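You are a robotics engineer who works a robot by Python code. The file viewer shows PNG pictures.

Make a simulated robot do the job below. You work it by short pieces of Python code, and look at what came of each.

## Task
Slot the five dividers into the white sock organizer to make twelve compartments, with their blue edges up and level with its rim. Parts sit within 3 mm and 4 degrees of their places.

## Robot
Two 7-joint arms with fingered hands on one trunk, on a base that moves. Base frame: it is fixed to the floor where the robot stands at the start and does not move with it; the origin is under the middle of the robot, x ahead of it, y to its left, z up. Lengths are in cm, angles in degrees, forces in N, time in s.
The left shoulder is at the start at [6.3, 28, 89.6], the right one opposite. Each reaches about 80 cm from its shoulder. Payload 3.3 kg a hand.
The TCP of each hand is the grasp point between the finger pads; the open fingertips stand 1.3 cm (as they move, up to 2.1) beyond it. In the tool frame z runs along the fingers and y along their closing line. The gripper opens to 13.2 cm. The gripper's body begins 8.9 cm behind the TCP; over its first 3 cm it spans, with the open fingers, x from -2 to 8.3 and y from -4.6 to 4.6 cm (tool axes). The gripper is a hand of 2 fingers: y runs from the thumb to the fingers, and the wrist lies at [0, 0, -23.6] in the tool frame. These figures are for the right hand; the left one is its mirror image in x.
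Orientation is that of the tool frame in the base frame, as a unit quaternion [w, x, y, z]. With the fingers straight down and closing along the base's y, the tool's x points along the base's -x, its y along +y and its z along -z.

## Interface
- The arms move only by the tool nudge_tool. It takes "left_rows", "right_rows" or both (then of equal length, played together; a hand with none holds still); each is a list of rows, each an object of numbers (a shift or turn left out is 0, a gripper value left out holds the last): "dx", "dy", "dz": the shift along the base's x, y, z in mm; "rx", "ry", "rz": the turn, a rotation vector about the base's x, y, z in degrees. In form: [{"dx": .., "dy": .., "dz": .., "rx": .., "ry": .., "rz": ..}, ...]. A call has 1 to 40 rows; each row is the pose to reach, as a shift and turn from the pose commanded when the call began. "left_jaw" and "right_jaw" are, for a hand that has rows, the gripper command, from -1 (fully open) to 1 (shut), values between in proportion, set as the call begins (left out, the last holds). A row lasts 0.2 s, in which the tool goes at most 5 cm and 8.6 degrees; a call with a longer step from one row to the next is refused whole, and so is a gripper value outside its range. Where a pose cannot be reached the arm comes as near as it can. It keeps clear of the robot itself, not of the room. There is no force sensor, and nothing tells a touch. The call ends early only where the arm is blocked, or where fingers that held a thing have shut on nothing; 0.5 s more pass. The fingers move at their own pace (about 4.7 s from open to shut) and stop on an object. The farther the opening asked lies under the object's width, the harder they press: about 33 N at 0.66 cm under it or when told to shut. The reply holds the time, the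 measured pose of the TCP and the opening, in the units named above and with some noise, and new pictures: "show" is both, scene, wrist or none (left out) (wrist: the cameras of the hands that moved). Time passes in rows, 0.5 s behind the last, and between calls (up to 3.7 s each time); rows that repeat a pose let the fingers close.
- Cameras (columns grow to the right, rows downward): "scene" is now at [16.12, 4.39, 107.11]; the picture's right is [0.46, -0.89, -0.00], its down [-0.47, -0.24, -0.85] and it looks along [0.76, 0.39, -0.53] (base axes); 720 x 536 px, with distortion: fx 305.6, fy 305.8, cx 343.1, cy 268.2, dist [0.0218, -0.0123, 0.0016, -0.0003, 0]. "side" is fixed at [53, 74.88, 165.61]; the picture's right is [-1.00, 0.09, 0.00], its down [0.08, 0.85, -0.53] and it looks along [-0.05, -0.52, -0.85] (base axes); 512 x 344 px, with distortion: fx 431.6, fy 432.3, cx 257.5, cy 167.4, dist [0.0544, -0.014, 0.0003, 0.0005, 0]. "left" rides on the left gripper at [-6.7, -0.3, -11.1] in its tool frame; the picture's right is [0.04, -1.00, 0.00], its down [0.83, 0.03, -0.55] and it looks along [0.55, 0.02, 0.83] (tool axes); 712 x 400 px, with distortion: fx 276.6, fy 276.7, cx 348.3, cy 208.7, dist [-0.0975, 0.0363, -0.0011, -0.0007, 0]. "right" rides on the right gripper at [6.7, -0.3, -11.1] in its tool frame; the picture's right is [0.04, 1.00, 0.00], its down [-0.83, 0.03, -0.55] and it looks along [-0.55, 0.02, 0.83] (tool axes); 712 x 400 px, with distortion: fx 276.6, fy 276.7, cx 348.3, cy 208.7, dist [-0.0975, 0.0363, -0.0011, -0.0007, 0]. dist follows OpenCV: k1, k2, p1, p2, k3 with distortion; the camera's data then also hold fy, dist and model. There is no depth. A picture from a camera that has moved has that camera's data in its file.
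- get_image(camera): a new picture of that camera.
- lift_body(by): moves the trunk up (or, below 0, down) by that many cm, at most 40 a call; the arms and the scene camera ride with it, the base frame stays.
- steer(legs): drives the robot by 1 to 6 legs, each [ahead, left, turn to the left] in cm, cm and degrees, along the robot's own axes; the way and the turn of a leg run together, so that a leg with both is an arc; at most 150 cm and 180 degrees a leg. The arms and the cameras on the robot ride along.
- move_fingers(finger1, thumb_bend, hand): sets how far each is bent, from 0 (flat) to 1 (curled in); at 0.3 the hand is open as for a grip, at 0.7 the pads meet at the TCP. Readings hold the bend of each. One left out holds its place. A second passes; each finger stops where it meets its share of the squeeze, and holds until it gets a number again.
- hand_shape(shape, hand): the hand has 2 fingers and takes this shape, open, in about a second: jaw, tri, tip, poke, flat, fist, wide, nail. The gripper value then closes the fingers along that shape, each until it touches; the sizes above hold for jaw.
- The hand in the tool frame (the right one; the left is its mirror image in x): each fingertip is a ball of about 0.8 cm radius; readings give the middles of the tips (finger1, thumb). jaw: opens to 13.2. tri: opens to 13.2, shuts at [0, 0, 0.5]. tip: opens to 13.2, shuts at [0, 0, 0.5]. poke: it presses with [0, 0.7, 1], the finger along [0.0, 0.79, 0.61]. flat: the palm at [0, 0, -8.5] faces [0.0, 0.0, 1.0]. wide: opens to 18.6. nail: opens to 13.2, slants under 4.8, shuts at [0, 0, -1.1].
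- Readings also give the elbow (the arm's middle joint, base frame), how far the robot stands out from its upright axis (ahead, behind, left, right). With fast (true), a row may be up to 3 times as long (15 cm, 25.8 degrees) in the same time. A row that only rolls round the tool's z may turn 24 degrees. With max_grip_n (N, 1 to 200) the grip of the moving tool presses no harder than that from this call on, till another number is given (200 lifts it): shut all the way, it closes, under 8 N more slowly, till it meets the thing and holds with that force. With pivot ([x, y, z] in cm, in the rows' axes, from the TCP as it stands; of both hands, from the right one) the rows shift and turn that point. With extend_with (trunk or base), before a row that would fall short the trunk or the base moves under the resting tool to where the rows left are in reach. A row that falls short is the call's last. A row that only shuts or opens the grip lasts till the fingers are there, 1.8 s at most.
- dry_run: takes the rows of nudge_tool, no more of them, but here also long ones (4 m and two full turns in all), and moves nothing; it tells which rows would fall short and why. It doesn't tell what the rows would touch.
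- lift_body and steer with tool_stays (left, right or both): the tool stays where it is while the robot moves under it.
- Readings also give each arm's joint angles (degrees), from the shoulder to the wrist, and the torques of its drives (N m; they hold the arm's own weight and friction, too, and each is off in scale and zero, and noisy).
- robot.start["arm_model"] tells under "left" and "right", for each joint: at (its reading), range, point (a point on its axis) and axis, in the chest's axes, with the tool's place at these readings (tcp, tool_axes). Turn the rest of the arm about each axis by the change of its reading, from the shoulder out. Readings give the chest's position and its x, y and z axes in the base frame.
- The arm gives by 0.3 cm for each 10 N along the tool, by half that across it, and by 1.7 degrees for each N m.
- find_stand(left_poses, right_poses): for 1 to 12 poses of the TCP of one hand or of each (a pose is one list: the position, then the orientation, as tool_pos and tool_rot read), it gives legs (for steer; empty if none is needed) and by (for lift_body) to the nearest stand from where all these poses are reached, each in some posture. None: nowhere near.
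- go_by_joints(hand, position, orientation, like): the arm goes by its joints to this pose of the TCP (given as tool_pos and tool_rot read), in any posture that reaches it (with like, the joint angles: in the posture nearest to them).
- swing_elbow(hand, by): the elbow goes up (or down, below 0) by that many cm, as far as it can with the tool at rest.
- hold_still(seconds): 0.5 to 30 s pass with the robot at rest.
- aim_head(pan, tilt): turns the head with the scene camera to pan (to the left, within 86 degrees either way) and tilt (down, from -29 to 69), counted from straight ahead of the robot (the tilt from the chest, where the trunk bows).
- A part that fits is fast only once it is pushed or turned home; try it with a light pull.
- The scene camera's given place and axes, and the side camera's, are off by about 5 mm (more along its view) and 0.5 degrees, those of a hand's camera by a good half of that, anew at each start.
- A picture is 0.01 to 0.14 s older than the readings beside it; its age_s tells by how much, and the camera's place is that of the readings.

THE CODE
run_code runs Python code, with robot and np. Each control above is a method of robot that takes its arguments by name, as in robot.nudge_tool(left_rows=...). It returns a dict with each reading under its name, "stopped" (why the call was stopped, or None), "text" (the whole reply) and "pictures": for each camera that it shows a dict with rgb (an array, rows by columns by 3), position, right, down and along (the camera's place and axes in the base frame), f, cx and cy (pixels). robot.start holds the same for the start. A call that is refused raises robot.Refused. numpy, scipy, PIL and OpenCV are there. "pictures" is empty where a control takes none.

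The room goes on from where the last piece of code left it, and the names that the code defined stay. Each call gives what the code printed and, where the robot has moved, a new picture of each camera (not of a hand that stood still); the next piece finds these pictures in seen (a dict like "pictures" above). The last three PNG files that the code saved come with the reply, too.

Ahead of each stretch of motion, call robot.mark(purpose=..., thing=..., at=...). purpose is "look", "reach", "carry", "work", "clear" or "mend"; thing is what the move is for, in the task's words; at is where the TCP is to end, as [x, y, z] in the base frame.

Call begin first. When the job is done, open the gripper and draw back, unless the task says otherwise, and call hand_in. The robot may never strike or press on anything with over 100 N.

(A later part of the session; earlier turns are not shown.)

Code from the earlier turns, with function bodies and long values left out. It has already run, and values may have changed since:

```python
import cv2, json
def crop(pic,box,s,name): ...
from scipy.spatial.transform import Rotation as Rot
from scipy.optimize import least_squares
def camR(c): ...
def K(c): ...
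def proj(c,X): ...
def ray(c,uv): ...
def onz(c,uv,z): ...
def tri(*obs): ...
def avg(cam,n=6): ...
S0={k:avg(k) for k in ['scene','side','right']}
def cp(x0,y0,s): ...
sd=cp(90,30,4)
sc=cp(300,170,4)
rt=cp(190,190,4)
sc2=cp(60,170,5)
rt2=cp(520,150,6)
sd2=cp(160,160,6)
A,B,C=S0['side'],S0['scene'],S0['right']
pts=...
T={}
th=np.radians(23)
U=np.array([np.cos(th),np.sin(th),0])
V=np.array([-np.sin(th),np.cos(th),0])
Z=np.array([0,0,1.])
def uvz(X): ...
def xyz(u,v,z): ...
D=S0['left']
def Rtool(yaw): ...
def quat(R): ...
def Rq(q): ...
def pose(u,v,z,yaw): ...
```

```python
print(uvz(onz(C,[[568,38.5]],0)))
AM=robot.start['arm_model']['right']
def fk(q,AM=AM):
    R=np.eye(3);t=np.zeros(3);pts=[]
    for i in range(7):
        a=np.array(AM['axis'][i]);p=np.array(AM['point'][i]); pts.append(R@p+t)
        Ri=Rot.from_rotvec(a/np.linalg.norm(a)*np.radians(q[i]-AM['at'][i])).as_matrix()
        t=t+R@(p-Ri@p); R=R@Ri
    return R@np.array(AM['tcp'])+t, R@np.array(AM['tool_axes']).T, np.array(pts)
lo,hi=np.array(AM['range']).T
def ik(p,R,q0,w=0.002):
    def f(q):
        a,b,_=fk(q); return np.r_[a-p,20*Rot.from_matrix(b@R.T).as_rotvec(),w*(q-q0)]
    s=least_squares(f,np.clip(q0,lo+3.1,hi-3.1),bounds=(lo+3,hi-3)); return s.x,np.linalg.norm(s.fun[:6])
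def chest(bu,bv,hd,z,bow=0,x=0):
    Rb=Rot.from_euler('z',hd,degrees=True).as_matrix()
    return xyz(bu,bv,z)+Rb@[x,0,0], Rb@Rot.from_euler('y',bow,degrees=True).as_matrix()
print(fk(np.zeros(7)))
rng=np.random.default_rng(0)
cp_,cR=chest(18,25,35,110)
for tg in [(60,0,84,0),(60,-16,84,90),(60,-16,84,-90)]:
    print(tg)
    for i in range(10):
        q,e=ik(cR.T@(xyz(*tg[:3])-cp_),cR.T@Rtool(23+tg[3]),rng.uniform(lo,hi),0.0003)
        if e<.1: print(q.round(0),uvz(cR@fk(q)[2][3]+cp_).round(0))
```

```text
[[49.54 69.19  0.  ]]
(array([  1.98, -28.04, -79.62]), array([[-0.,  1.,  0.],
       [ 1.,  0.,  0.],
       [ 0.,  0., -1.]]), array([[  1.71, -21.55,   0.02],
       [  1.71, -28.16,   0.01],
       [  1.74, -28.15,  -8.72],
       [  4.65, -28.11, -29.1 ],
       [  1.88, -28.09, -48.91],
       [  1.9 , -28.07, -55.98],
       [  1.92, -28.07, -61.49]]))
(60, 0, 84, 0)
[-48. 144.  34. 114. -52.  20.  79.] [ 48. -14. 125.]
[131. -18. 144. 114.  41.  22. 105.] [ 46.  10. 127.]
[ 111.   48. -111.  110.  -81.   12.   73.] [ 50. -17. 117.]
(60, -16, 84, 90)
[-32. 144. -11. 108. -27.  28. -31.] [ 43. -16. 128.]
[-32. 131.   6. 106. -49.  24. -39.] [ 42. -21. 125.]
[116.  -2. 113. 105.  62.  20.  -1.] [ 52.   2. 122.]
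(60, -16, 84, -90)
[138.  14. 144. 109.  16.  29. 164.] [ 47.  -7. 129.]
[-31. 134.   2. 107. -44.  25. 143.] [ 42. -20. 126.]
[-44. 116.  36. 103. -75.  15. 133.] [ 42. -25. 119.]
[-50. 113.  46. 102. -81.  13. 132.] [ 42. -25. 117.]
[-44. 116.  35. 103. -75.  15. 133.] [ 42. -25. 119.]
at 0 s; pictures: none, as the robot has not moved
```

```python
TG=[(73.6,-14,83.5,90),(73.6,-14,92,90),(55.7,-16,83.5,90),(49.7,-20.5,83.5,90),(61,0,83.5,0),(63,19,83.5,0),(63,28.5,92,0),(69,23.7,92,90),(69,23.7,83.5,90),(57,23.7,83.5,90)]
qn=np.array([130,30,-115,70,-40,50,20.])
for st in [(17,25,35,89.85,12.15,4.8),(17,25,35,100,0,0),(17,25,35,110,0,0),(15,24,45,89.85,12.15,4.8)]:
    cp_,cR=chest(*st); print(st,'shoulder',uvz(cR@[1.7,-28.2,0]+cp_))
    for tg in TG:
        q,e=ik(cR.T@(xyz(*tg[:3])-cp_),cR.T@Rtool(23+tg[3]),qn)
        print('  ',tg,q.round(0),round(e,2),uvz(cR@fk(q)[2][3]+cp_).round(0))
```

```text
(17, 25, 35, 89.85, 12.15, 4.8) shoulder [29.18 -1.24 89.49]
   (73.6, -14, 83.5, 90) [ 158.   42. -144.   73.  -81.   35.  -60.] 4.68 [ 47. -16. 107.]
   (73.6, -14, 92, 90) [ 167.   40. -144.   73.  -81.   36.  -58.] 8.24 [ 45. -16. 110.]
   (55.7, -16, 83.5, 90) [ 167.   43. -144.  115.  -81.   37.  -28.] 11.75 [ 44. -17. 109.]
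   (49.7, -20.5, 83.5, 90) [ 167.   37. -144.  137.  -81.   35.   -8.] 16.11 [ 45. -15. 110.]
   (61, 0, 83.5, 0) [ 167.   34. -135.  103.  -81.   49.   64.] 0.64 [ 44. -13. 112.]
   (63, 19, 83.5, 0) [ 152.    6. -119.   79.  -81.   53.   76.] 0.0 [ 49.   2. 111.]
   (63, 28.5, 92, 0) [ 164.  -17. -144.   58.  -49.   85.   92.] 1.53 [ 42.  12. 113.]
   (69, 23.7, 92, 90) [ 158.  -10. -144.   55.  -66.   76.  -19.] 3.27 [ 45.   9. 112.]
   (69, 23.7, 83.5, 90) [ 148.  -13. -144.   52.  -69.   72.  -21.] 0.58 [ 48.  11. 108.]
   (57, 23.7, 83.5, 90) [ 161.    2. -121.   92.  -60.   58.   12.] 0.0 [ 45.   4. 114.]
(17, 25, 35, 100, 0, 0) shoulder [ 24.53  -2.23 100.  ]
   (73.6, -14, 83.5, 90) [ 120.   31. -144.   44.  -81.   43.  -73.] 1.28 [ 50. -11. 111.]
   (73.6, -14, 92, 90) [ 135.   34. -144.   56.  -81.   39.  -68.] 3.99 [ 47. -13. 116.]
   (55.7, -16, 83.5, 90) [ 149.   59. -144.  111.  -81.   24.  -38.] 4.47 [ 40. -24. 113.]
   (49.7, -20.5, 83.5, 90) [ 156.   54. -144.  138.  -81.   22.  -11.] 10.35 [ 39. -22. 116.]
   (61, 0, 83.5, 0) [ 137.   38. -132.  103.  -73.   32.   69.] 0.0 [ 45. -14. 117.]
   (63, 19, 83.5, 0) [ 124.    6. -121.   76.  -73.   39.   78.] 0.0 [ 49.   3. 115.]
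   (63, 28.5, 92, 0) [ 133.  -20. -144.   49.  -59.   74.   82.] 0.68 [ 43.  13. 117.]
   (69, 23.7, 92, 90) [ 129.  -13. -144.   44.  -67.   68.  -22.] 2.23 [ 46.  11. 116.]
   (69, 23.7, 83.5, 90) [ 117.  -15. -144.   40.  -67.   62.  -23.] 0.63 [ 48.  12. 111.]
   (57, 23.7, 83.5, 90) [ 133.   -1. -126.   90.  -53.   44.   13.] 0.0 [ 46.   5. 119.]
(17, 25, 35, 110, 0, 0) shoulder [ 24.53  -2.23 110.  ]
   (73.6, -14, 83.5, 90) [ 107.   32. -144.   42.  -69.   43.  -67.] 0.01 [ 52. -11. 116.]
   (73.6, -14, 92, 90) [ 117.   30. -144.   41.  -81.   44.  -75.] 0.91 [ 51. -10. 120.]
   (55.7, -16, 83.5, 90) [ 140.   71. -144.  112.  -80.   11.  -43.] 0.0 [ 39. -27. 117.]
   (49.7, -20.5, 83.5, 90) [ 135.   75. -144.  111.  -81.    8.  -47.] 5.43 [ 38. -28. 115.]
   (61, 0, 83.5, 0) [ 123.   40. -134.  106.  -63.   18.   73.] 0.0 [ 48. -15. 121.]
   (63, 19, 83.5, 0) [ 112.    8. -121.   80.  -66.   26.   84.] 0.0 [ 52.   2. 120.]
   (63, 28.5, 92, 0) [ 119.  -17. -130.   48.  -72.   52.   76.] 0.0 [ 47.  13. 122.]
   (69, 23.7, 92, 90) [ 115.  -15. -144.   39.  -67.   61.  -23.] 0.43 [ 48.  12. 120.]
   (69, 23.7, 83.5, 90) [ 108.  -13. -144.   45.  -55.   52.  -12.] 0.01 [ 50.  11. 116.]
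   (57, 23.7, 83.5, 90) [ 120.   -1. -129.   92.  -50.   29.   15.] 0.0 [ 49.   6. 123.]
(15, 24, 45, 89.85, 12.15, 4.8) shoulder [31.56  0.27 89.49]
   (73.6, -14, 83.5, 90) [ 162.   56. -144.   76.  -81.   24.  -58.] 9.46 [ 50. -17. 104.]
   (73.6, -14, 92, 90) [ 167.   50. -144.   69.  -81.   28.  -59.] 13.17 [ 49. -16. 106.]
   (55.7, -16, 83.5, 90) [ 167.   37. -144.  139.  -81.   33.    4.] 16.65 [ 49. -10. 111.]
   (49.7, -20.5, 83.5, 90) [ 167.   35. -144.  141.  -81.   42.    4.] 19.69 [ 49.  -9. 111.]
   (61, 0, 83.5, 0) [ 167.   36. -144.  103.  -81.   49.   66.] 5.03 [ 49. -10. 111.]
   (63, 19, 83.5, 0) [ 156.   18. -123.   89.  -81.   50.   82.] 0.0 [ 51.   1. 111.]
   (63, 28.5, 92, 0) [ 163.   -9. -144.   62.  -70.   79.   78.] 1.51 [ 44.  12. 113.]
   (69, 23.7, 92, 90) [ 158.   -2. -144.   57.  -81.   71.  -29.] 2.86 [ 47.   9. 112.]
   (69, 23.7, 83.5, 90) [ 150.   -2. -144.   60.  -73.   67.  -21.] 0.01 [ 50.  11. 110.]
   (57, 23.7, 83.5, 90) [ 161.   12. -122.   99.  -65.   55.   14.] 0.0 [ 48.   3. 114.]
at 0 s; pictures: none, as the robot has not moved
```

```python
import time
AX=np.array(AM['axis']);AX/=np.linalg.norm(AX,axis=1,keepdims=True);PT=np.array(AM['point']);Q0=np.array(AM['at'])
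SK=[np.array([[0,-a[2],a[1]],[a[2],0,-a[0]],[-a[1],a[0],0]]) for a in AX]; SK2=[s@s for s in SK]
TCP0=np.array(AM['tcp']);TA0=np.array(AM['tool_axes']).T
def fkj(q):
    R=np.eye(3);t=np.zeros(3);pts=[];ax=[]
    d=np.radians(q-Q0)
    for i in range(7):
        pts.append(R@PT[i]+t);ax.append(R@AX[i])
        Ri=np.eye(3)+np.sin(d[i])*SK[i]+(1-np.cos(d[i]))*SK2[i]
        t=t+R@(PT[i]-Ri@PT[i]);R=R@Ri
    p=R@TCP0+t;pts=np.array(pts);ax=np.array(ax)
    return p,R@TA0,np.r_[np.cross(ax,p-pts).T,20*ax.T]*np.pi/180,pts
def ik2(p,R,q0,n=60):
    q=q0.copy()
    for i in range(n):
        a,b,J,_=fkj(q); e=np.r_[p-a,20*cv2.Rodrigues(R@b.T)[0].ravel()]
        Ji=J.T@np.linalg.inv(J@J.T+1e-4*np.eye(6))
        g=np.exp(-(q-lo)/10)-np.exp(-(hi-q)/10); g=np.clip(g*8,-5,5) if i<n-8 else g*0
        dq=Ji@e+(np.eye(7)-Ji@J)@g; dq*=min(1,15/np.abs(dq).max())
        q=np.clip(q+dq,lo,hi)
    return q,np.linalg.norm(e),np.minimum(q-lo,hi-q).min()
t0=time.time();out=[]
for hd,bu in [(23,20),(33,17.5),(43,15.5),(55,14)]:
  for bv in [10,17,24]:
    for z in [105,115,125,135]:
        cp_,cR=chest(bu,bv,hd,z); ms=[]
        for tg in TG:
            q,e,m=ik2(cR.T@(xyz(*tg[:3])-cp_),cR.T@Rtool(23+tg[3]),np.array([100,30,-120,80,-60,25,0.]),40)
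            ms.append(m if e<.05 else -e)
        out.append((min(ms),hd,bu,bv,z,np.round(ms)))
out.sort(key=lambda x:-x[0])
for o in out[:20]: print(o)
print(time.time()-t0)
```

```text
code8:21: RuntimeWarning: divide by zero encountered in scalar divide
  dq=Ji@e+(np.eye(7)-Ji@J)@g; dq*=min(1,15/np.abs(dq).max())
(np.float64(20.672229240414403), 55, 14, 24, 135, array([24., 25., 26., 22., 32., 29., 21., 24., 23., 28.]))
(np.float64(13.14519284860782), 43, 15.5, 24, 125, array([21., 15., 22., 21., 22., 21., 18., 18., 13., 24.]))
(np.float64(11.325016240116454), 55, 14, 17, 125, array([25., 11., 21., 18., 21., 21., 17., 19., 19., 24.]))
(np.float64(9.192964083375458), 55, 14, 24, 125, array([25.,  9., 21., 24., 21., 21., 19., 20., 24., 24.]))
(np.float64(-0.5876214688258979), 55, 14, 17, 115, array([ 9., -0., -1.,  6., 12., 18., 16., 14., 18., 22.]))
(np.float64(-1.3345421361354433), 55, 14, 24, 115, array([ 7., -1., 11., 18.,  5., 18., 17., 16., 19., 21.]))
(np.float64(-2.346918567992076), 43, 15.5, 24, 115, array([13.,  4., -2.,  3., 15., 19., 17., 13., 18., 23.]))
(np.float64(-2.5125109405033395), 33, 17.5, 24, 115, array([11., -0.,  9., -2., 18., 19.,  3., -3., -2., 20.]))
(np.float64(-7.198420643883024), 43, 15.5, 17, 115, array([15.,  7.,  6., -4., 17., 18.,  1., -7., -7., 19.]))
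(np.float64(-8.049021529331524), 55, 14, 10, 115, array([12.,  4., -1., -2., 16., 18., -4., -8., -7., 21.]))
(np.float64(-10.491250135541504), 23, 20, 24, 115, array([ -6., -10.,  15.,   9.,  19.,  12.,  -8.,  -8., -10.,   8.]))
(np.float64(-12.511790791799665), 33, 17.5, 24, 125, array([  4.,  12.,  23.,  22.,  22.,  20.,   2.,  -3., -13.,  18.]))
(np.float64(-12.525357934467554), 33, 17.5, 10, 105, array([  7., -10.,  14.,   7.,  19.,  -4., -11., -11., -13.,  -9.]))
(np.float64(-12.743911591078424), 55, 14, 17, 135, array([ 26.,  25.,  27.,  25.,  33.,  26.,  19.,  17., -13.,  27.]))
(np.float64(-14.497210780899799), 23, 20, 17, 115, array([ -0.,  -5.,  18.,  14.,  20.,  -5., -14., -14., -14.,  -7.]))
(np.float64(-14.861941545868566), 33, 17.5, 17, 105, array([  6., -13.,   8.,  -1.,  18.,   9.,  -9., -13., -15.,   5.]))
(np.float64(-15.018731305801142), 33, 17.5, 10, 115, array([ 16.,   9.,  18.,  10.,  20.,  -5., -13., -13., -15., -11.]))
(np.float64(-15.667530958064411), 55, 14, 10, 125, array([ 25.,  14.,  21.,  11.,  21.,  19.,  -4.,  -8., -16.,  20.]))
(np.float64(-16.034295571591713), 43, 15.5, 10, 105, array([  9.,  -0.,   7.,  -1.,  18.,   7., -11., -14., -16.,   1.]))
(np.float64(-16.451261412841752), 43, 15.5, 17, 125, array([ 22.,  16.,  22.,  21.,  22.,  19.,  -0.,  -8., -16.,  17.]))
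4.776416778564453
at 0 s; pictures: none, as the robot has not moved
```

```python
import warnings; warnings.filterwarnings('ignore')
TG=TG+[(49.7,-20.5,93,90),(55.7,-16,93,90),(61,0,95,0)]
out=[]
for hd,bu in [(50,13),(55,12.5),(62,12)]:
  for bv in [18,21,24]:
    for z in [120,125,130]:
        cp_,cR=chest(bu,bv,hd,z); ms=[]
        for tg in TG:
            q,e,m=ik2(cR.T@(xyz(*tg[:3])-cp_),cR.T@Rtool(23+tg[3]),np.array([100,30,-120,80,-60,25,0.]),60)
            ms.append(m if e<.05 else -e)
        out.append((round(min(ms),1),hd,bu,bv,z,np.round(ms)))
out.sort(key=lambda x:-x[0])
for o in out: print(o)
cp_,cR=chest(12.5,21,55,125)
for tg in TG:
    q,e,m=ik2(cR.T@(xyz(*tg[:3])-cp_),cR.T@Rtool(23+tg[3]),np.array([100,30,-120,80,-60,25,0.]),60);print(tg,q.round(0),uvz(cR@fk(q)[2][3]+cp_).round(0))
```

```text
(np.float64(12.4), 55, 12.5, 21, 130, array([28., 18., 30., 24., 28., 25., 20., 21., 19., 26., 21., 12., 13.]))
(np.float64(11.2), 55, 12.5, 24, 130, array([27., 18., 29., 21., 29., 25., 21., 21., 26., 26., 25., 15., 11.]))
(np.float64(10.3), 62, 12, 18, 130, array([31., 16., 28., 17., 29., 25., 21., 21., 25., 26., 15., 19., 10.]))
(np.float64(9.6), 50, 13, 24, 130, array([21., 19., 31., 27., 28., 24., 20., 21., 13., 26., 19., 10., 15.]))
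(np.float64(8.4), 55, 12.5, 21, 125, array([24., 11., 23., 27., 21., 22., 20., 19., 22., 24., 16., 10.,  8.]))
(np.float64(7.2), 62, 12, 21, 130, array([31., 16., 25., 13., 31., 25., 21., 21., 27., 26., 20., 22.,  7.]))
(np.float64(5.7), 50, 13, 24, 120, array([17.,  7.,  9., 19., 16., 21., 20., 17., 20., 23., 19.,  6.,  6.]))
(np.float64(5.6), 55, 12.5, 18, 120, array([16.,  6.,  9., 16., 16., 21., 18., 16., 19., 23.,  8., 10.,  8.]))
(np.float64(4.9), 55, 12.5, 24, 125, array([24., 10., 23., 28., 21., 22., 20., 19., 23., 24., 21., 15.,  5.]))
(np.float64(4.4), 62, 12, 24, 130, array([30., 16., 22., 13., 32., 26., 21., 21., 27., 26., 18., 24.,  4.]))
(np.float64(4.1), 55, 12.5, 21, 120, array([16.,  4., 12., 20., 15., 21., 19., 17., 20., 23., 13., 18.,  4.]))
(np.float64(3.3), 62, 12, 18, 125, array([23.,  6., 25., 21., 21., 22., 20., 19., 23., 24., 10., 16.,  3.]))
(np.float64(2.6), 55, 12.5, 18, 125, array([23., 12., 22., 22., 21., 22., 19., 18., 15., 24., 11.,  3., 11.]))
(np.float64(1.1), 50, 13, 24, 125, array([24., 12., 22., 25., 22., 22., 20., 19., 22., 24., 20.,  1., 10.]))
(np.float64(-0.4), 55, 12.5, 24, 120, array([15.,  3., 15., 24., 13., 20., 19., 17., 21., 23., 17., 20., -0.]))
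(np.float64(-1.3), 62, 12, 21, 125, array([24.,  5., 26., 24., 21., 22., 20., 19., 23., 24., 14., 20., -1.]))
(np.float64(-1.4), 62, 12, 18, 120, array([13., -1., 19., 15., 13., 20., 19., 17., 20., 22.,  7., 13., -1.]))
(np.float64(-1.6), 55, 12.5, 18, 130, array([29., 18., 31., 27., 27., 24., 19., 19., -2., 26., 16., 10., 15.]))
(np.float64(-1.7), 50, 13, 21, 125, array([23., 13., 21., 24., 22., 22., 19., 17., 11., 24., 17., -2., 12.]))
(np.float64(-3.9), 62, 12, 21, 120, array([12., -3., 21., 19., 10., 20., 19., 17., 21., 22.,  8., 17., -4.]))
(np.float64(-4.6), 50, 13, 21, 130, array([25., 19., 31., 29., 27., 24., 19., 17., -5., 26., 17.,  9., 16.]))
(np.float64(-5.4), 50, 13, 18, 125, array([23., 14., 21., 23., 22., 22., 16.,  6., -5., 24., 13., -2., 14.]))
(np.float64(-5.5), 62, 12, 24, 125, array([24.,  4., 27., 21., 21., 22., 20., 19., 24., 23., 13., 24., -5.]))
(np.float64(-8.5), 50, 13, 21, 120, array([17.,  8.,  8., 16., 17., 21., 19., 15., 18., 23., 14., -9.,  9.]))
(np.float64(-11.9), 50, 13, 18, 120, array([ 17.,   9.,   8.,  13.,  18.,  21.,  16.,   6.,   2.,  23.,   9.,
       -12.,  12.]))
(np.float64(-14.9), 50, 13, 18, 130, array([ 26.,  19.,  31.,  30.,  27.,  23.,  13.,  -0., -15.,  25.,  14.,
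         9.,  17.]))
(np.float64(-15.3), 62, 12, 24, 120, array([ 12.,  -3.,  23.,  17.,   8.,  19.,  19.,  16.,  20.,  21.,   7.,
        18., -15.]))
(73.6, -14, 83.5, 90) [  85.   64. -120.   54.  -60.   17.  -62.] [ 55. -15. 122.]
(73.6, -14, 92, 90) [ 107.   67. -128.   62.  -73.   16.  -63.] [ 54. -17. 127.]
(55.7, -16, 83.5, 90) [  84.   98. -115.  111.  -61.  -10.  -48.] [ 43. -28. 124.]
(49.7, -20.5, 83.5, 90) [  80.  112. -115.  117.  -57.  -12.  -57.] [ 36. -30. 125.]
(61, 0, 83.5, 0) [  89.   66. -117.  106.  -63.   -8.   70.] [ 54. -16. 123.]
(63, 19, 83.5, 0) [  89.   29. -118.   82.  -62.    3.   86.] [ 58.   2. 123.]
(63, 28.5, 92, 0) [ 101.   11. -124.   69.  -64.   21.   91.] [ 55.  10. 129.]
(69, 23.7, 92, 90) [ 100.   16. -127.   59.  -65.   25.  -13.] [ 56.   8. 128.]
(69, 23.7, 83.5, 90) [  86.   12. -124.   45.  -62.   21.  -19.] [ 55.  10. 122.]
(57, 23.7, 83.5, 90) [  91.   20. -121.   89.  -60.    2.   11.] [ 57.   6. 124.]
(49.7, -20.5, 93, 90) [ 52. 121. -79. 128. -61.   1. -49.] [ 35. -29. 133.]
(55.7, -16, 93, 90) [ 53. 106. -67. 121. -74.   1. -41.] [ 41. -28. 129.]
(61, 0, 95, 0) [ 122.   68. -131.  117.  -76.    6.   77.] [ 53. -18. 130.]
at 0 s; pictures: none, as the robot has not moved
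```

```python
LOG=[]
def brief(r):
    LOG.append(r)
    R=Rq(r['right_tool_rot']); e=Rot.from_matrix(R@Rtool(0).T).as_euler('ZYX',degrees=True)
    print('t',r['time'],'stop',r['stopped'],'uvz',uvz(r['right_tool_pos']),'yaw-23,p,r',e-[23,0,0],'w',r['right_gripper_width'],'q',r['right_joint angles'],'tq',r['right_joint torques'])
robot.mark(purpose='reach',thing='first short divider',at=xyz(55.7,-16.6,93).tolist())
g=xyz(12.5,22.5,0)
r=robot.steer(legs=[[float(g[0]),float(g[1]),0],[0,0,55]]); print(r['text'])
r=robot.aim_head(pan=-46,tilt=50); print(r['text'])
S1={k:avg(k) for k in ['scene','side','right']}
```

```text
time: 4.2
left_tool_pos: [-4.32, 53.75, 99.74]
left_tool_rot: [-0.001, -0.46, 0.888, -0.002]
left_gripper_width: 13.18
left_shape: jaw
left_bend: [0.3, 0.3]
left_fingertips: [[-0.06, 7.36, 0.45], [-0.12, -7.5, 0.52]]
left_joint angles: [5.4, 146.7, 57.9, 105.8, 67.8, 114.8, 36.9]
left_joint torques: [3.35, 2.7, 2.72, -2.92, -0.06, -0.03, -0.03]
left_elbow: [-25.6, 58.93, 114.86]
right_tool_pos: [14.26, 51.99, 98.64]
right_tool_rot: [0.001, -0.459, 0.888, -0.002]
right_gripper_width: 13.2
right_shape: jaw
right_bend: [0.3, 0.3]
right_fingertips: [[-0.03, 7.43, 0.45], [-0.01, -7.36, 0.53]]
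right_joint angles: [166.5, -18.1, -119.2, 49.3, 48.4, 108.8, -161.7]
right_joint torques: [7.3, 8.33, 1.21, -4.3, 0.02, -0.02, 0.0]
right_elbow: [27.48, 32.2, 113.03]
trunk travel left (down, up): [-18.1, 58.0]
robot x, y, heading: [2.8, 26.26, 55.0]
stands out: [34.6, 29.4, 49.4, 34.4]
chest position: [5.18, 30.01, 89.8]
chest axes: [[0.5643, 0.7983, -0.2105], [-0.8168, 0.5769, -0.0017], [0.12, 0.1729, 0.9776]]
head pan, tilt: [27.1, 31.6]
time: 6.1
left_tool_pos: [-4.32, 53.75, 99.74]
left_tool_rot: [-0.001, -0.46, 0.888, -0.001]
left_gripper_width: 13.18
left_shape: jaw
left_bend: [0.3, 0.3]
left_fingertips: [[-0.06, 7.36, 0.45], [-0.12, -7.5, 0.52]]
left_joint angles: [5.4, 146.6, 57.9, 105.8, 67.7, 114.8, 36.9]
left_joint torques: [3.81, 2.24, 2.59, -2.82, 0.0, -0.02, 0.01]
left_elbow: [-25.3, 59.23, 114.76]
right_tool_pos: [14.26, 51.99, 98.64]
right_tool_rot: [0.001, -0.459, 0.888, -0.001]
right_gripper_width: 13.2
right_shape: jaw
right_bend: [0.3, 0.3]
right_fingertips: [[-0.03, 7.43, 0.45], [-0.01, -7.36, 0.53]]
right_joint angles: [166.5, -18.2, -119.2, 49.2, 48.4, 108.8, -161.7]
right_joint torques: [7.02, 7.86, 1.13, -4.19, -0.02, 0.03, 0.01]
right_elbow: [27.22, 32.09, 112.92]
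trunk travel left (down, up): [-18.1, 58.0]
robot x, y, heading: [2.8, 26.26, 55.0]
stands out: [34.5, 29.4, 49.4, 34.4]
chest position: [5.2, 30.0, 89.8]
chest axes: [[0.5644, 0.7982, -0.2106], [-0.8167, 0.577, -0.0015], [0.1203, 0.1728, 0.9776]]
head pan, tilt: [-46.0, 50.0]
at 6 s; pictures: scene, right, left, side
```

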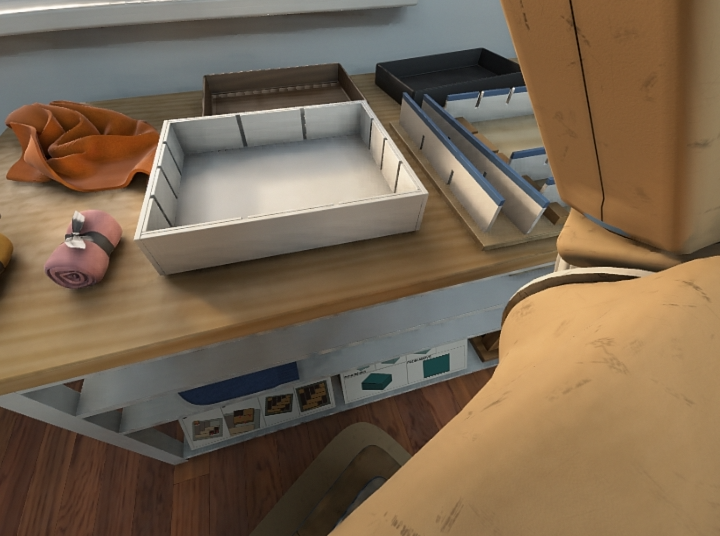

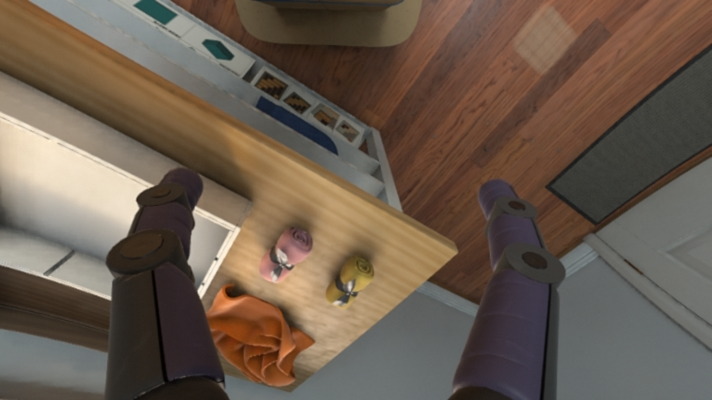

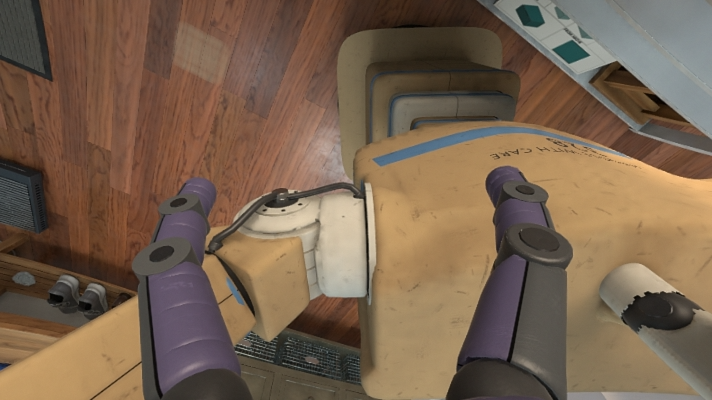

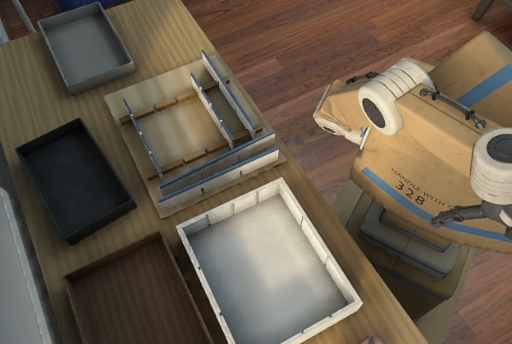

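```python
crop(S1['scene'],(125,95,285,285),7,'a.png')
crop(S1['scene'],(280,85,440,245),8,'b.png')
crop(S1['scene'],(385,75,575,255),7,'c.png')
print({k:v for k,v in S1['scene'].items() if k not in('rgb','reads')}, uvz(S1['scene']['position']))
for p in S1['right']['reads']: print(p['pictures']['right']['position'],p['pictures']['right']['along']*100)
```

```text
{'position': array([ 14.89,  33.8 , 104.35]), 'right': array([ 0.15, -0.99,  0.  ]), 'down': array([-0.76, -0.12, -0.64]), 'along': array([ 0.64,  0.09, -0.77]), 'f': 305.6, 'cx': 343.1, 'cy': 268.2, 'fy': 305.8, 'dist': array([ 0.02, -0.01,  0.  , -0.  ,  0.  ]), 'model': 'radial', 'age_s': 0.044} [ 26.91  25.3  104.35]
[ 10.47  46.46 109.77] [ 30.06  46.3  -83.39]
[ 10.47  46.46 109.77] [ 30.06  46.3  -83.39]
[ 10.47  46.46 109.77] [ 30.06  46.3  -83.39]
[ 10.47  46.46 109.77] [ 30.06  46.3  -83.39]
[ 10.47  46.46 109.77] [ 30.06  46.3  -83.39]
[ 10.47  46.46 109.77] [ 30.06  46.3  -83.39]
at 6 s; pictures: a.png, b.png, c.png
```

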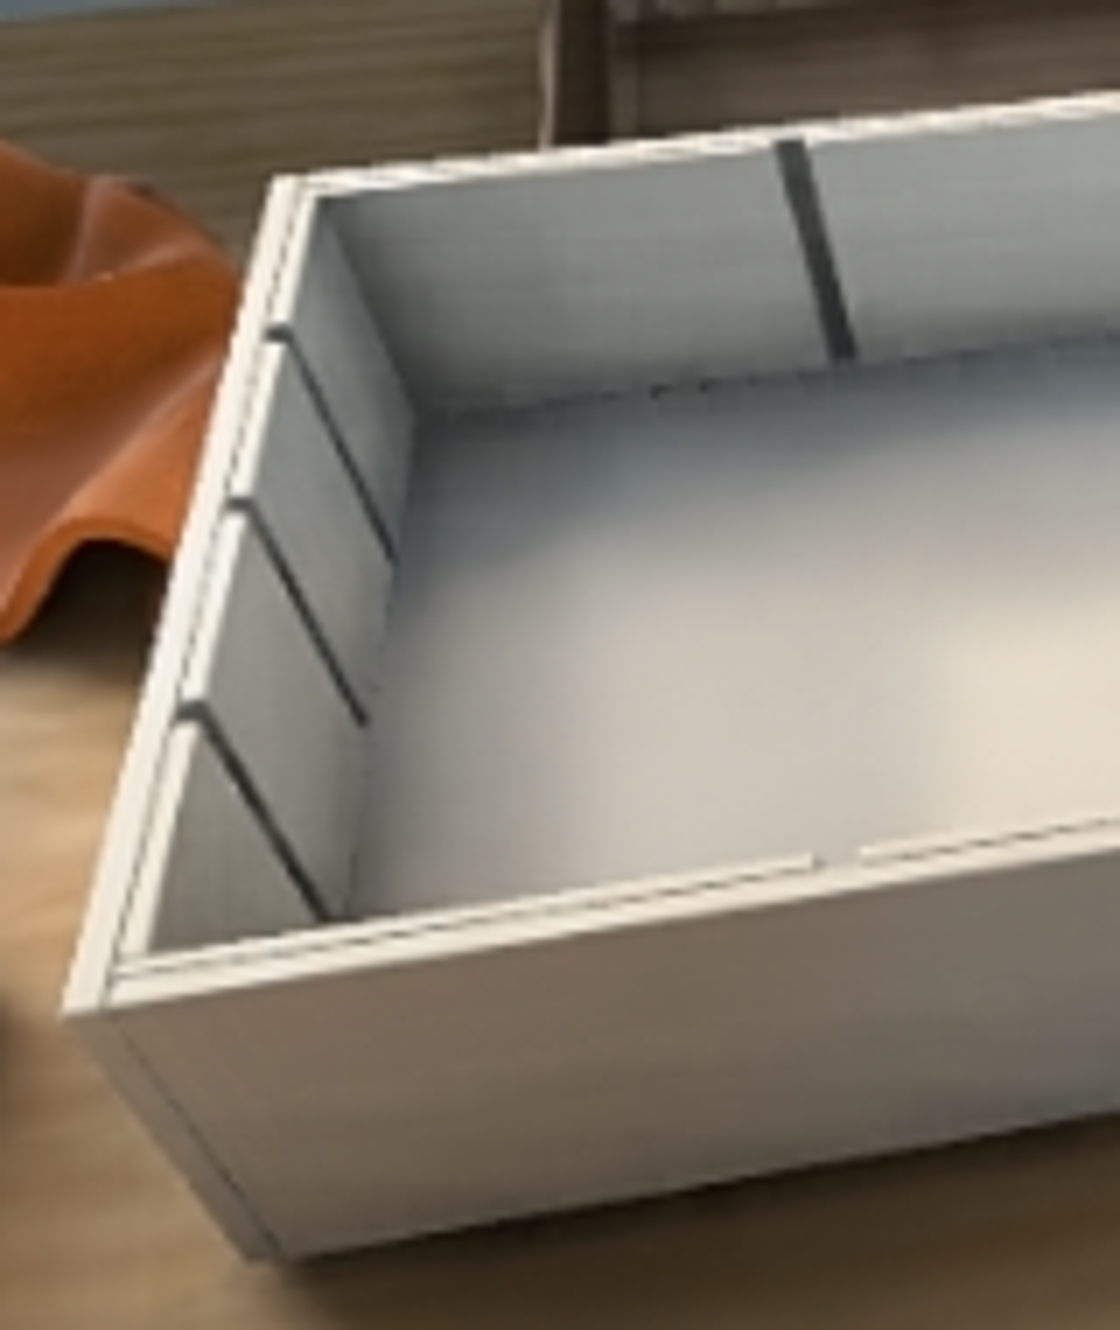

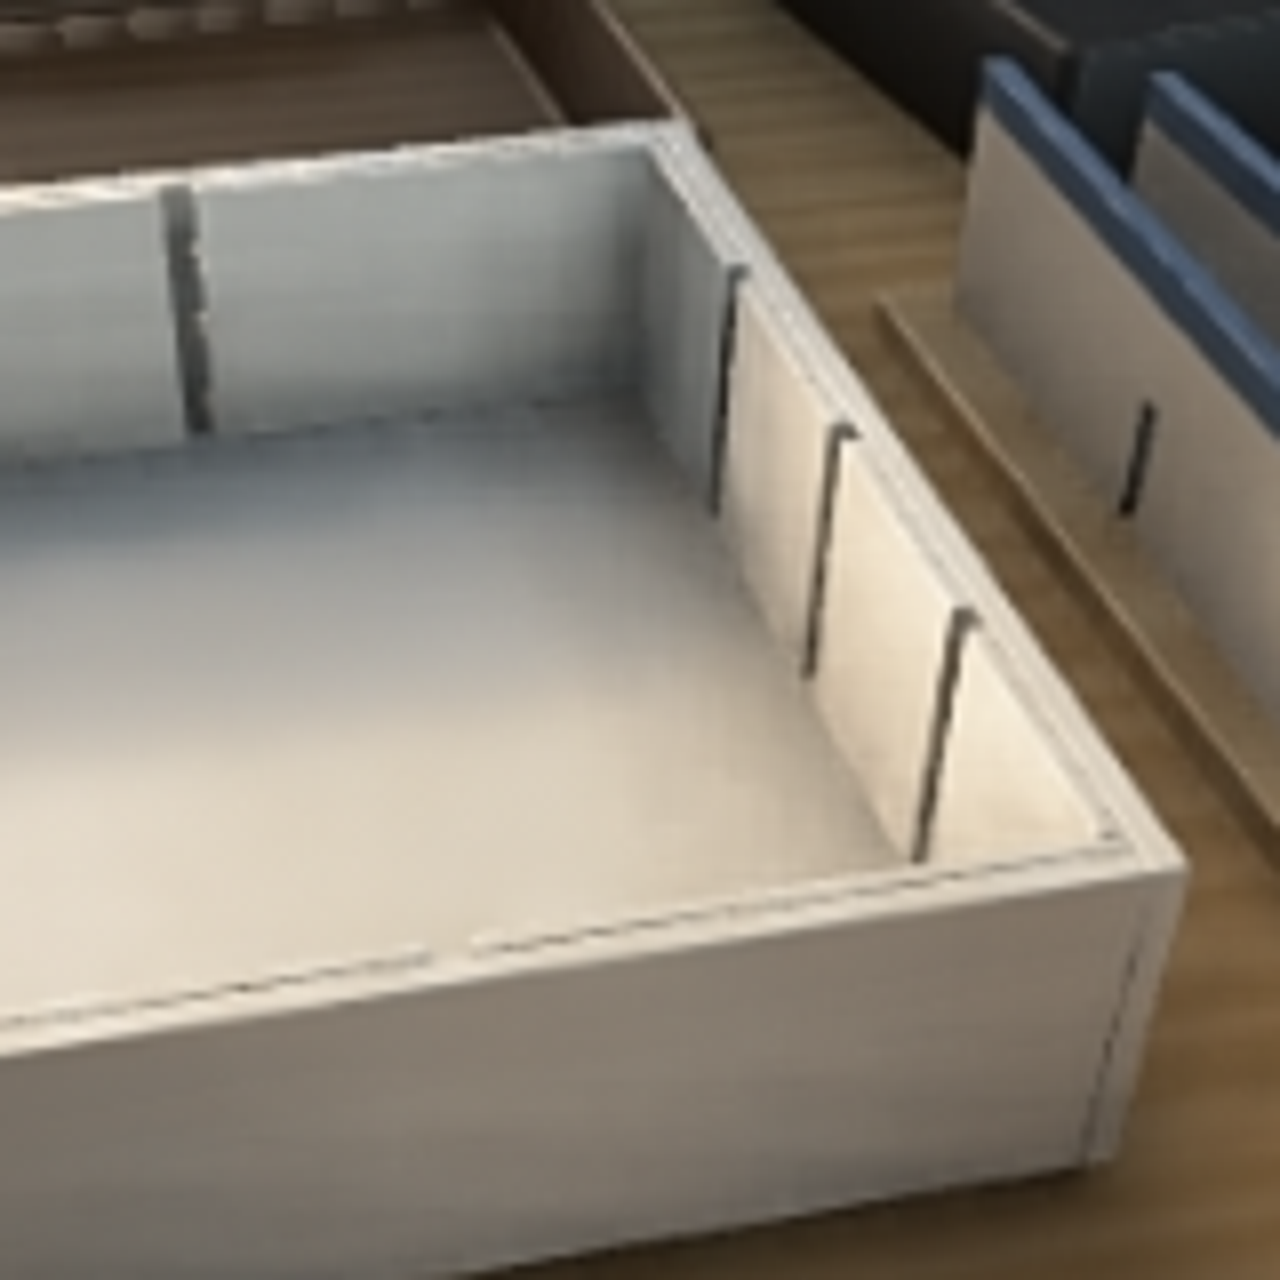

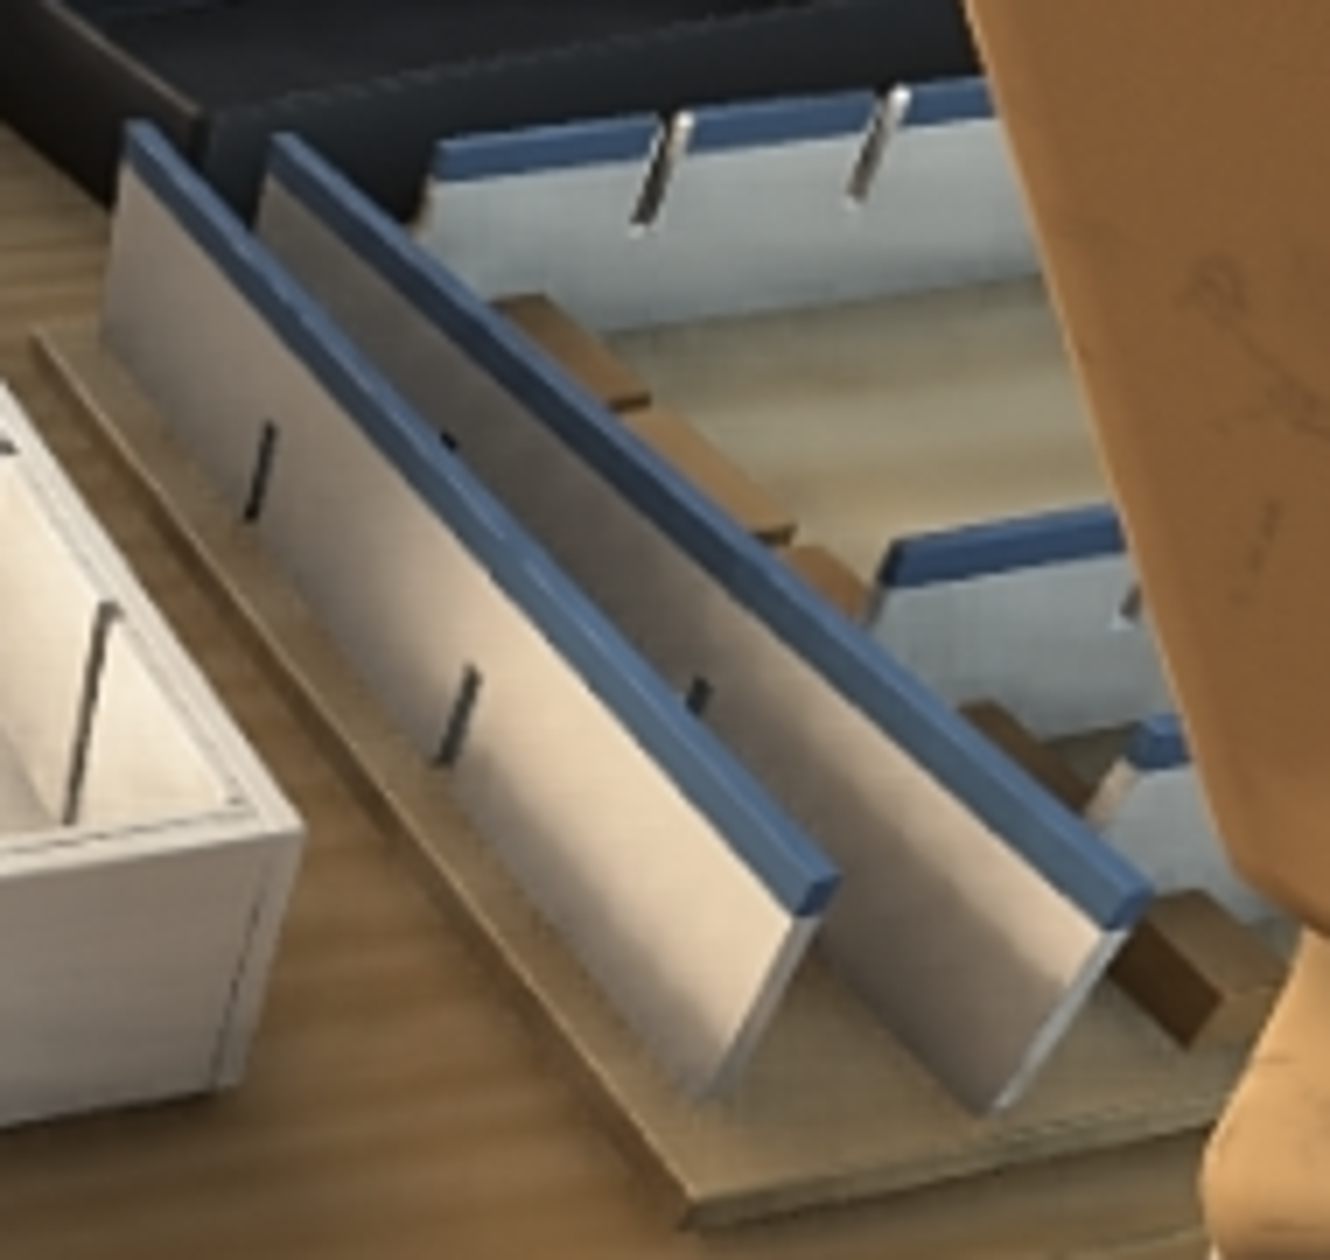

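```python
r=robot.lift_body(by=38); print(r['text']); LOG.append(r)
S2={k:avg(k) for k in ['scene','right']}
```

```text
time: 11.0
left_tool_pos: [-7.75, 48.97, 140.02]
left_tool_rot: [0.083, -0.457, 0.885, 0.039]
left_gripper_width: 13.18
left_shape: jaw
left_bend: [0.3, 0.3]
left_fingertips: [[-0.06, 7.36, 0.45], [-0.12, -7.5, 0.52]]
left_joint angles: [3.9, 146.7, 57.1, 105.5, 69.5, 115.1, 37.6]
left_joint torques: [1.59, 1.7, 1.82, -2.88, -0.01, 0.19, 0.01]
left_elbow: [-30.44, 52.01, 153.48]
right_tool_pos: [12.21, 49.22, 139.21]
right_tool_rot: [0.047, -0.458, 0.887, 0.024]
right_gripper_width: 13.2
right_shape: jaw
right_bend: [0.3, 0.3]
right_fingertips: [[-0.03, 7.43, 0.45], [-0.01, -7.36, 0.53]]
right_joint angles: [159.6, -19.2, -122.2, 46.1, 45.1, 109.0, -167.5]
right_joint torques: [6.12, 8.07, 0.87, -4.09, -0.02, -0.01, -0.02]
right_elbow: [23.24, 27.56, 152.37]
trunk travel left (down, up): [-56.1, 20.0]
robot x, y, heading: [2.8, 26.26, 55.0]
stands out: [28.0, 29.4, 49.4, 34.5]
chest position: [2.71, 26.49, 127.85]
chest axes: [[0.577, 0.8167, -0.0106], [-0.8167, 0.577, -0.0015], [0.0049, 0.0095, 0.9999]]
head pan, tilt: [-46.0, 50.0]
the left hand was carried 5.8 cm aside
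the right hand was carried 3.4 cm aside
at 11 s; pictures: scene, right, left, side
```

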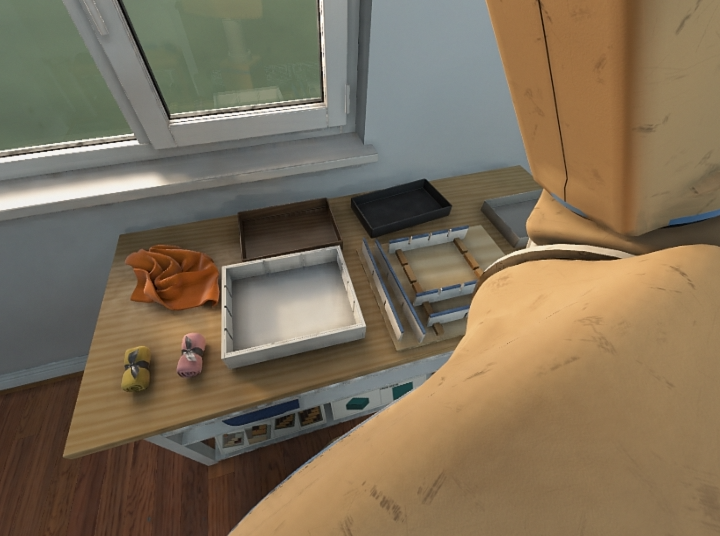

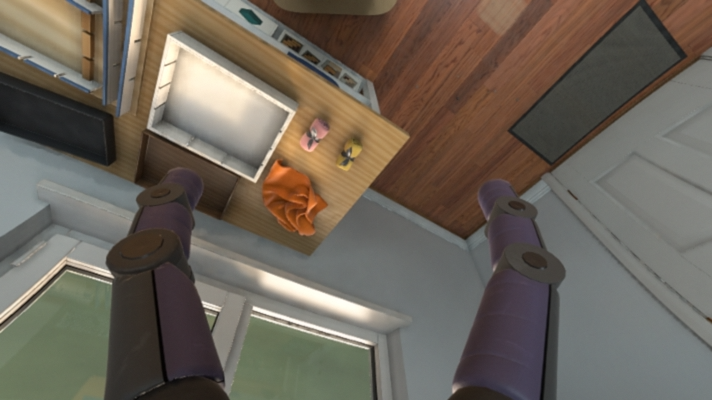

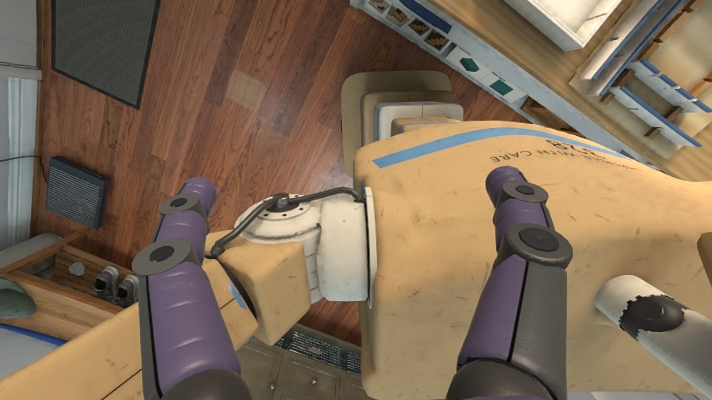

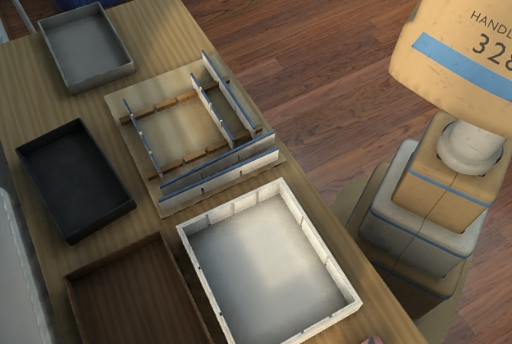

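```python
def chestnow(r=None):
    r=r or LOG[-1]; return np.array(r['chest position']),np.array(r['chest axes']).T
def solve(tg,q0=np.array([100,30,-120,80,-60,25,0.])):
    cp_,cR=chestnow(); return ik2(cR.T@(xyz(*tg[:3])-cp_),cR.T@Rtool(23+tg[3]),q0,80)
tg=(59,12,96,90); q,e,m=solve(tg); print(q,e,m)
ps=pose(*tg)
r=robot.go_by_joints(hand='right',position=ps[:3],orientation=ps[3:],like=q.tolist()); brief(r); print(r['text'])
S3={k:avg(k) for k in ['scene','right','side']}
```

```text
[ 112.52   48.78 -125.89  116.51  -66.87    4.68    5.9 ] 3.6230712748823524e-14 17.134840502930246
t 14.3 stop None uvz [59.18 11.96 95.76] yaw-23,p,r [90.   -0.03  0.16] w 13.21 q [111.3, 49.7, -124.0, 116.9, -68.1, 4.1, 5.7] tq [10.78, -1.39, 4.72, -0.47, -0.13, 0.01, -0.04]
time: 14.3
left_tool_pos: [-7.53, 48.72, 140.33]
left_tool_rot: [0.08, -0.458, 0.884, 0.039]
left_gripper_width: 13.18
left_shape: jaw
left_bend: [0.3, 0.3]
left_fingertips: [[-0.06, 7.36, 0.45], [-0.12, -7.5, 0.52]]
left_joint angles: [4.0, 146.6, 57.0, 105.7, 69.5, 115.1, 37.7]
left_joint torques: [1.97, 2.72, 1.73, -3.13, -0.14, 0.08, -0.05]
left_elbow: [-30.41, 52.34, 153.6]
right_tool_pos: [49.8, 34.13, 95.76]
right_tool_rot: [0.001, 0.834, -0.552, -0.001]
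right_gripper_width: 13.21
right_shape: jaw
right_bend: [0.3, 0.3]
right_fingertips: [[-0.03, 7.43, 0.45], [-0.05, -7.52, 0.55]]
right_joint angles: [111.3, 49.7, -124.0, 116.9, -68.1, 4.1, 5.7]
right_joint torques: [10.78, -1.39, 4.72, -0.47, -0.13, 0.01, -0.04]
right_elbow: [55.09, 15.89, 133.78]
trunk travel left (down, up): [-56.1, 20.0]
robot x, y, heading: [2.79, 26.26, 55.0]
stands out: [41.4, 29.4, 49.2, 56.1]
chest position: [3.04, 26.55, 127.95]
chest axes: [[0.577, 0.8166, -0.0113], [-0.8167, 0.5771, 0.0006], [0.007, 0.0089, 0.9999]]
head pan, tilt: [-46.0, 50.0]
at 14 s; pictures: scene, right, side
```

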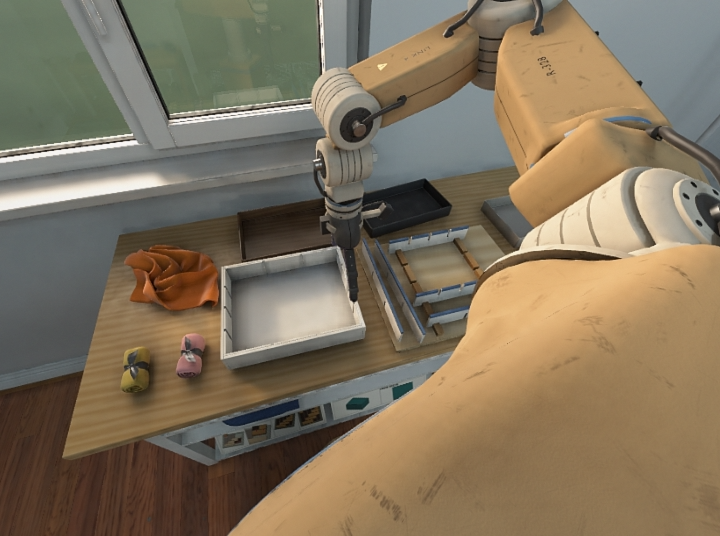

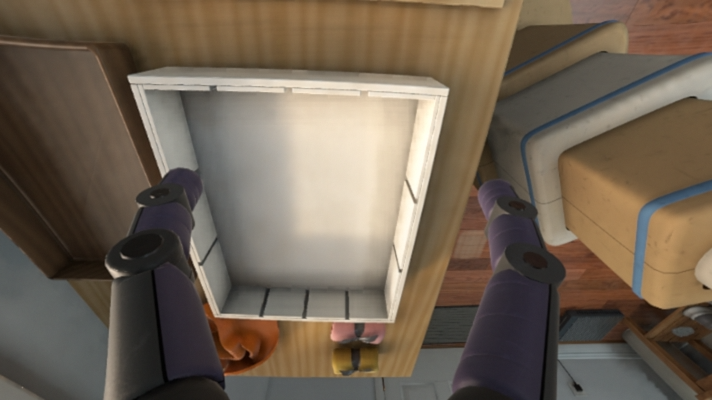

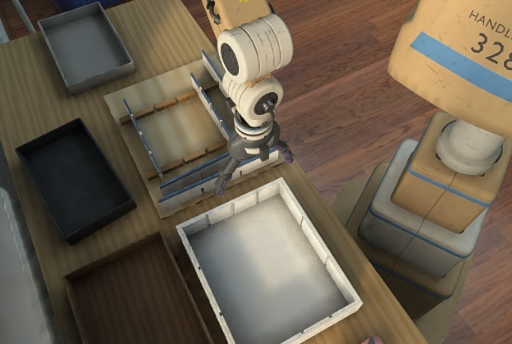

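```python
crop(S3['right'],(120,55,460,115),5,'a.png')
crop(S3['right'],(185,160,435,335),6,'b.png')
crop(S2['scene'],(210,215,500,375),5,'c.png')
```

```text
at 14 s; pictures: a.png, b.png, c.png
```

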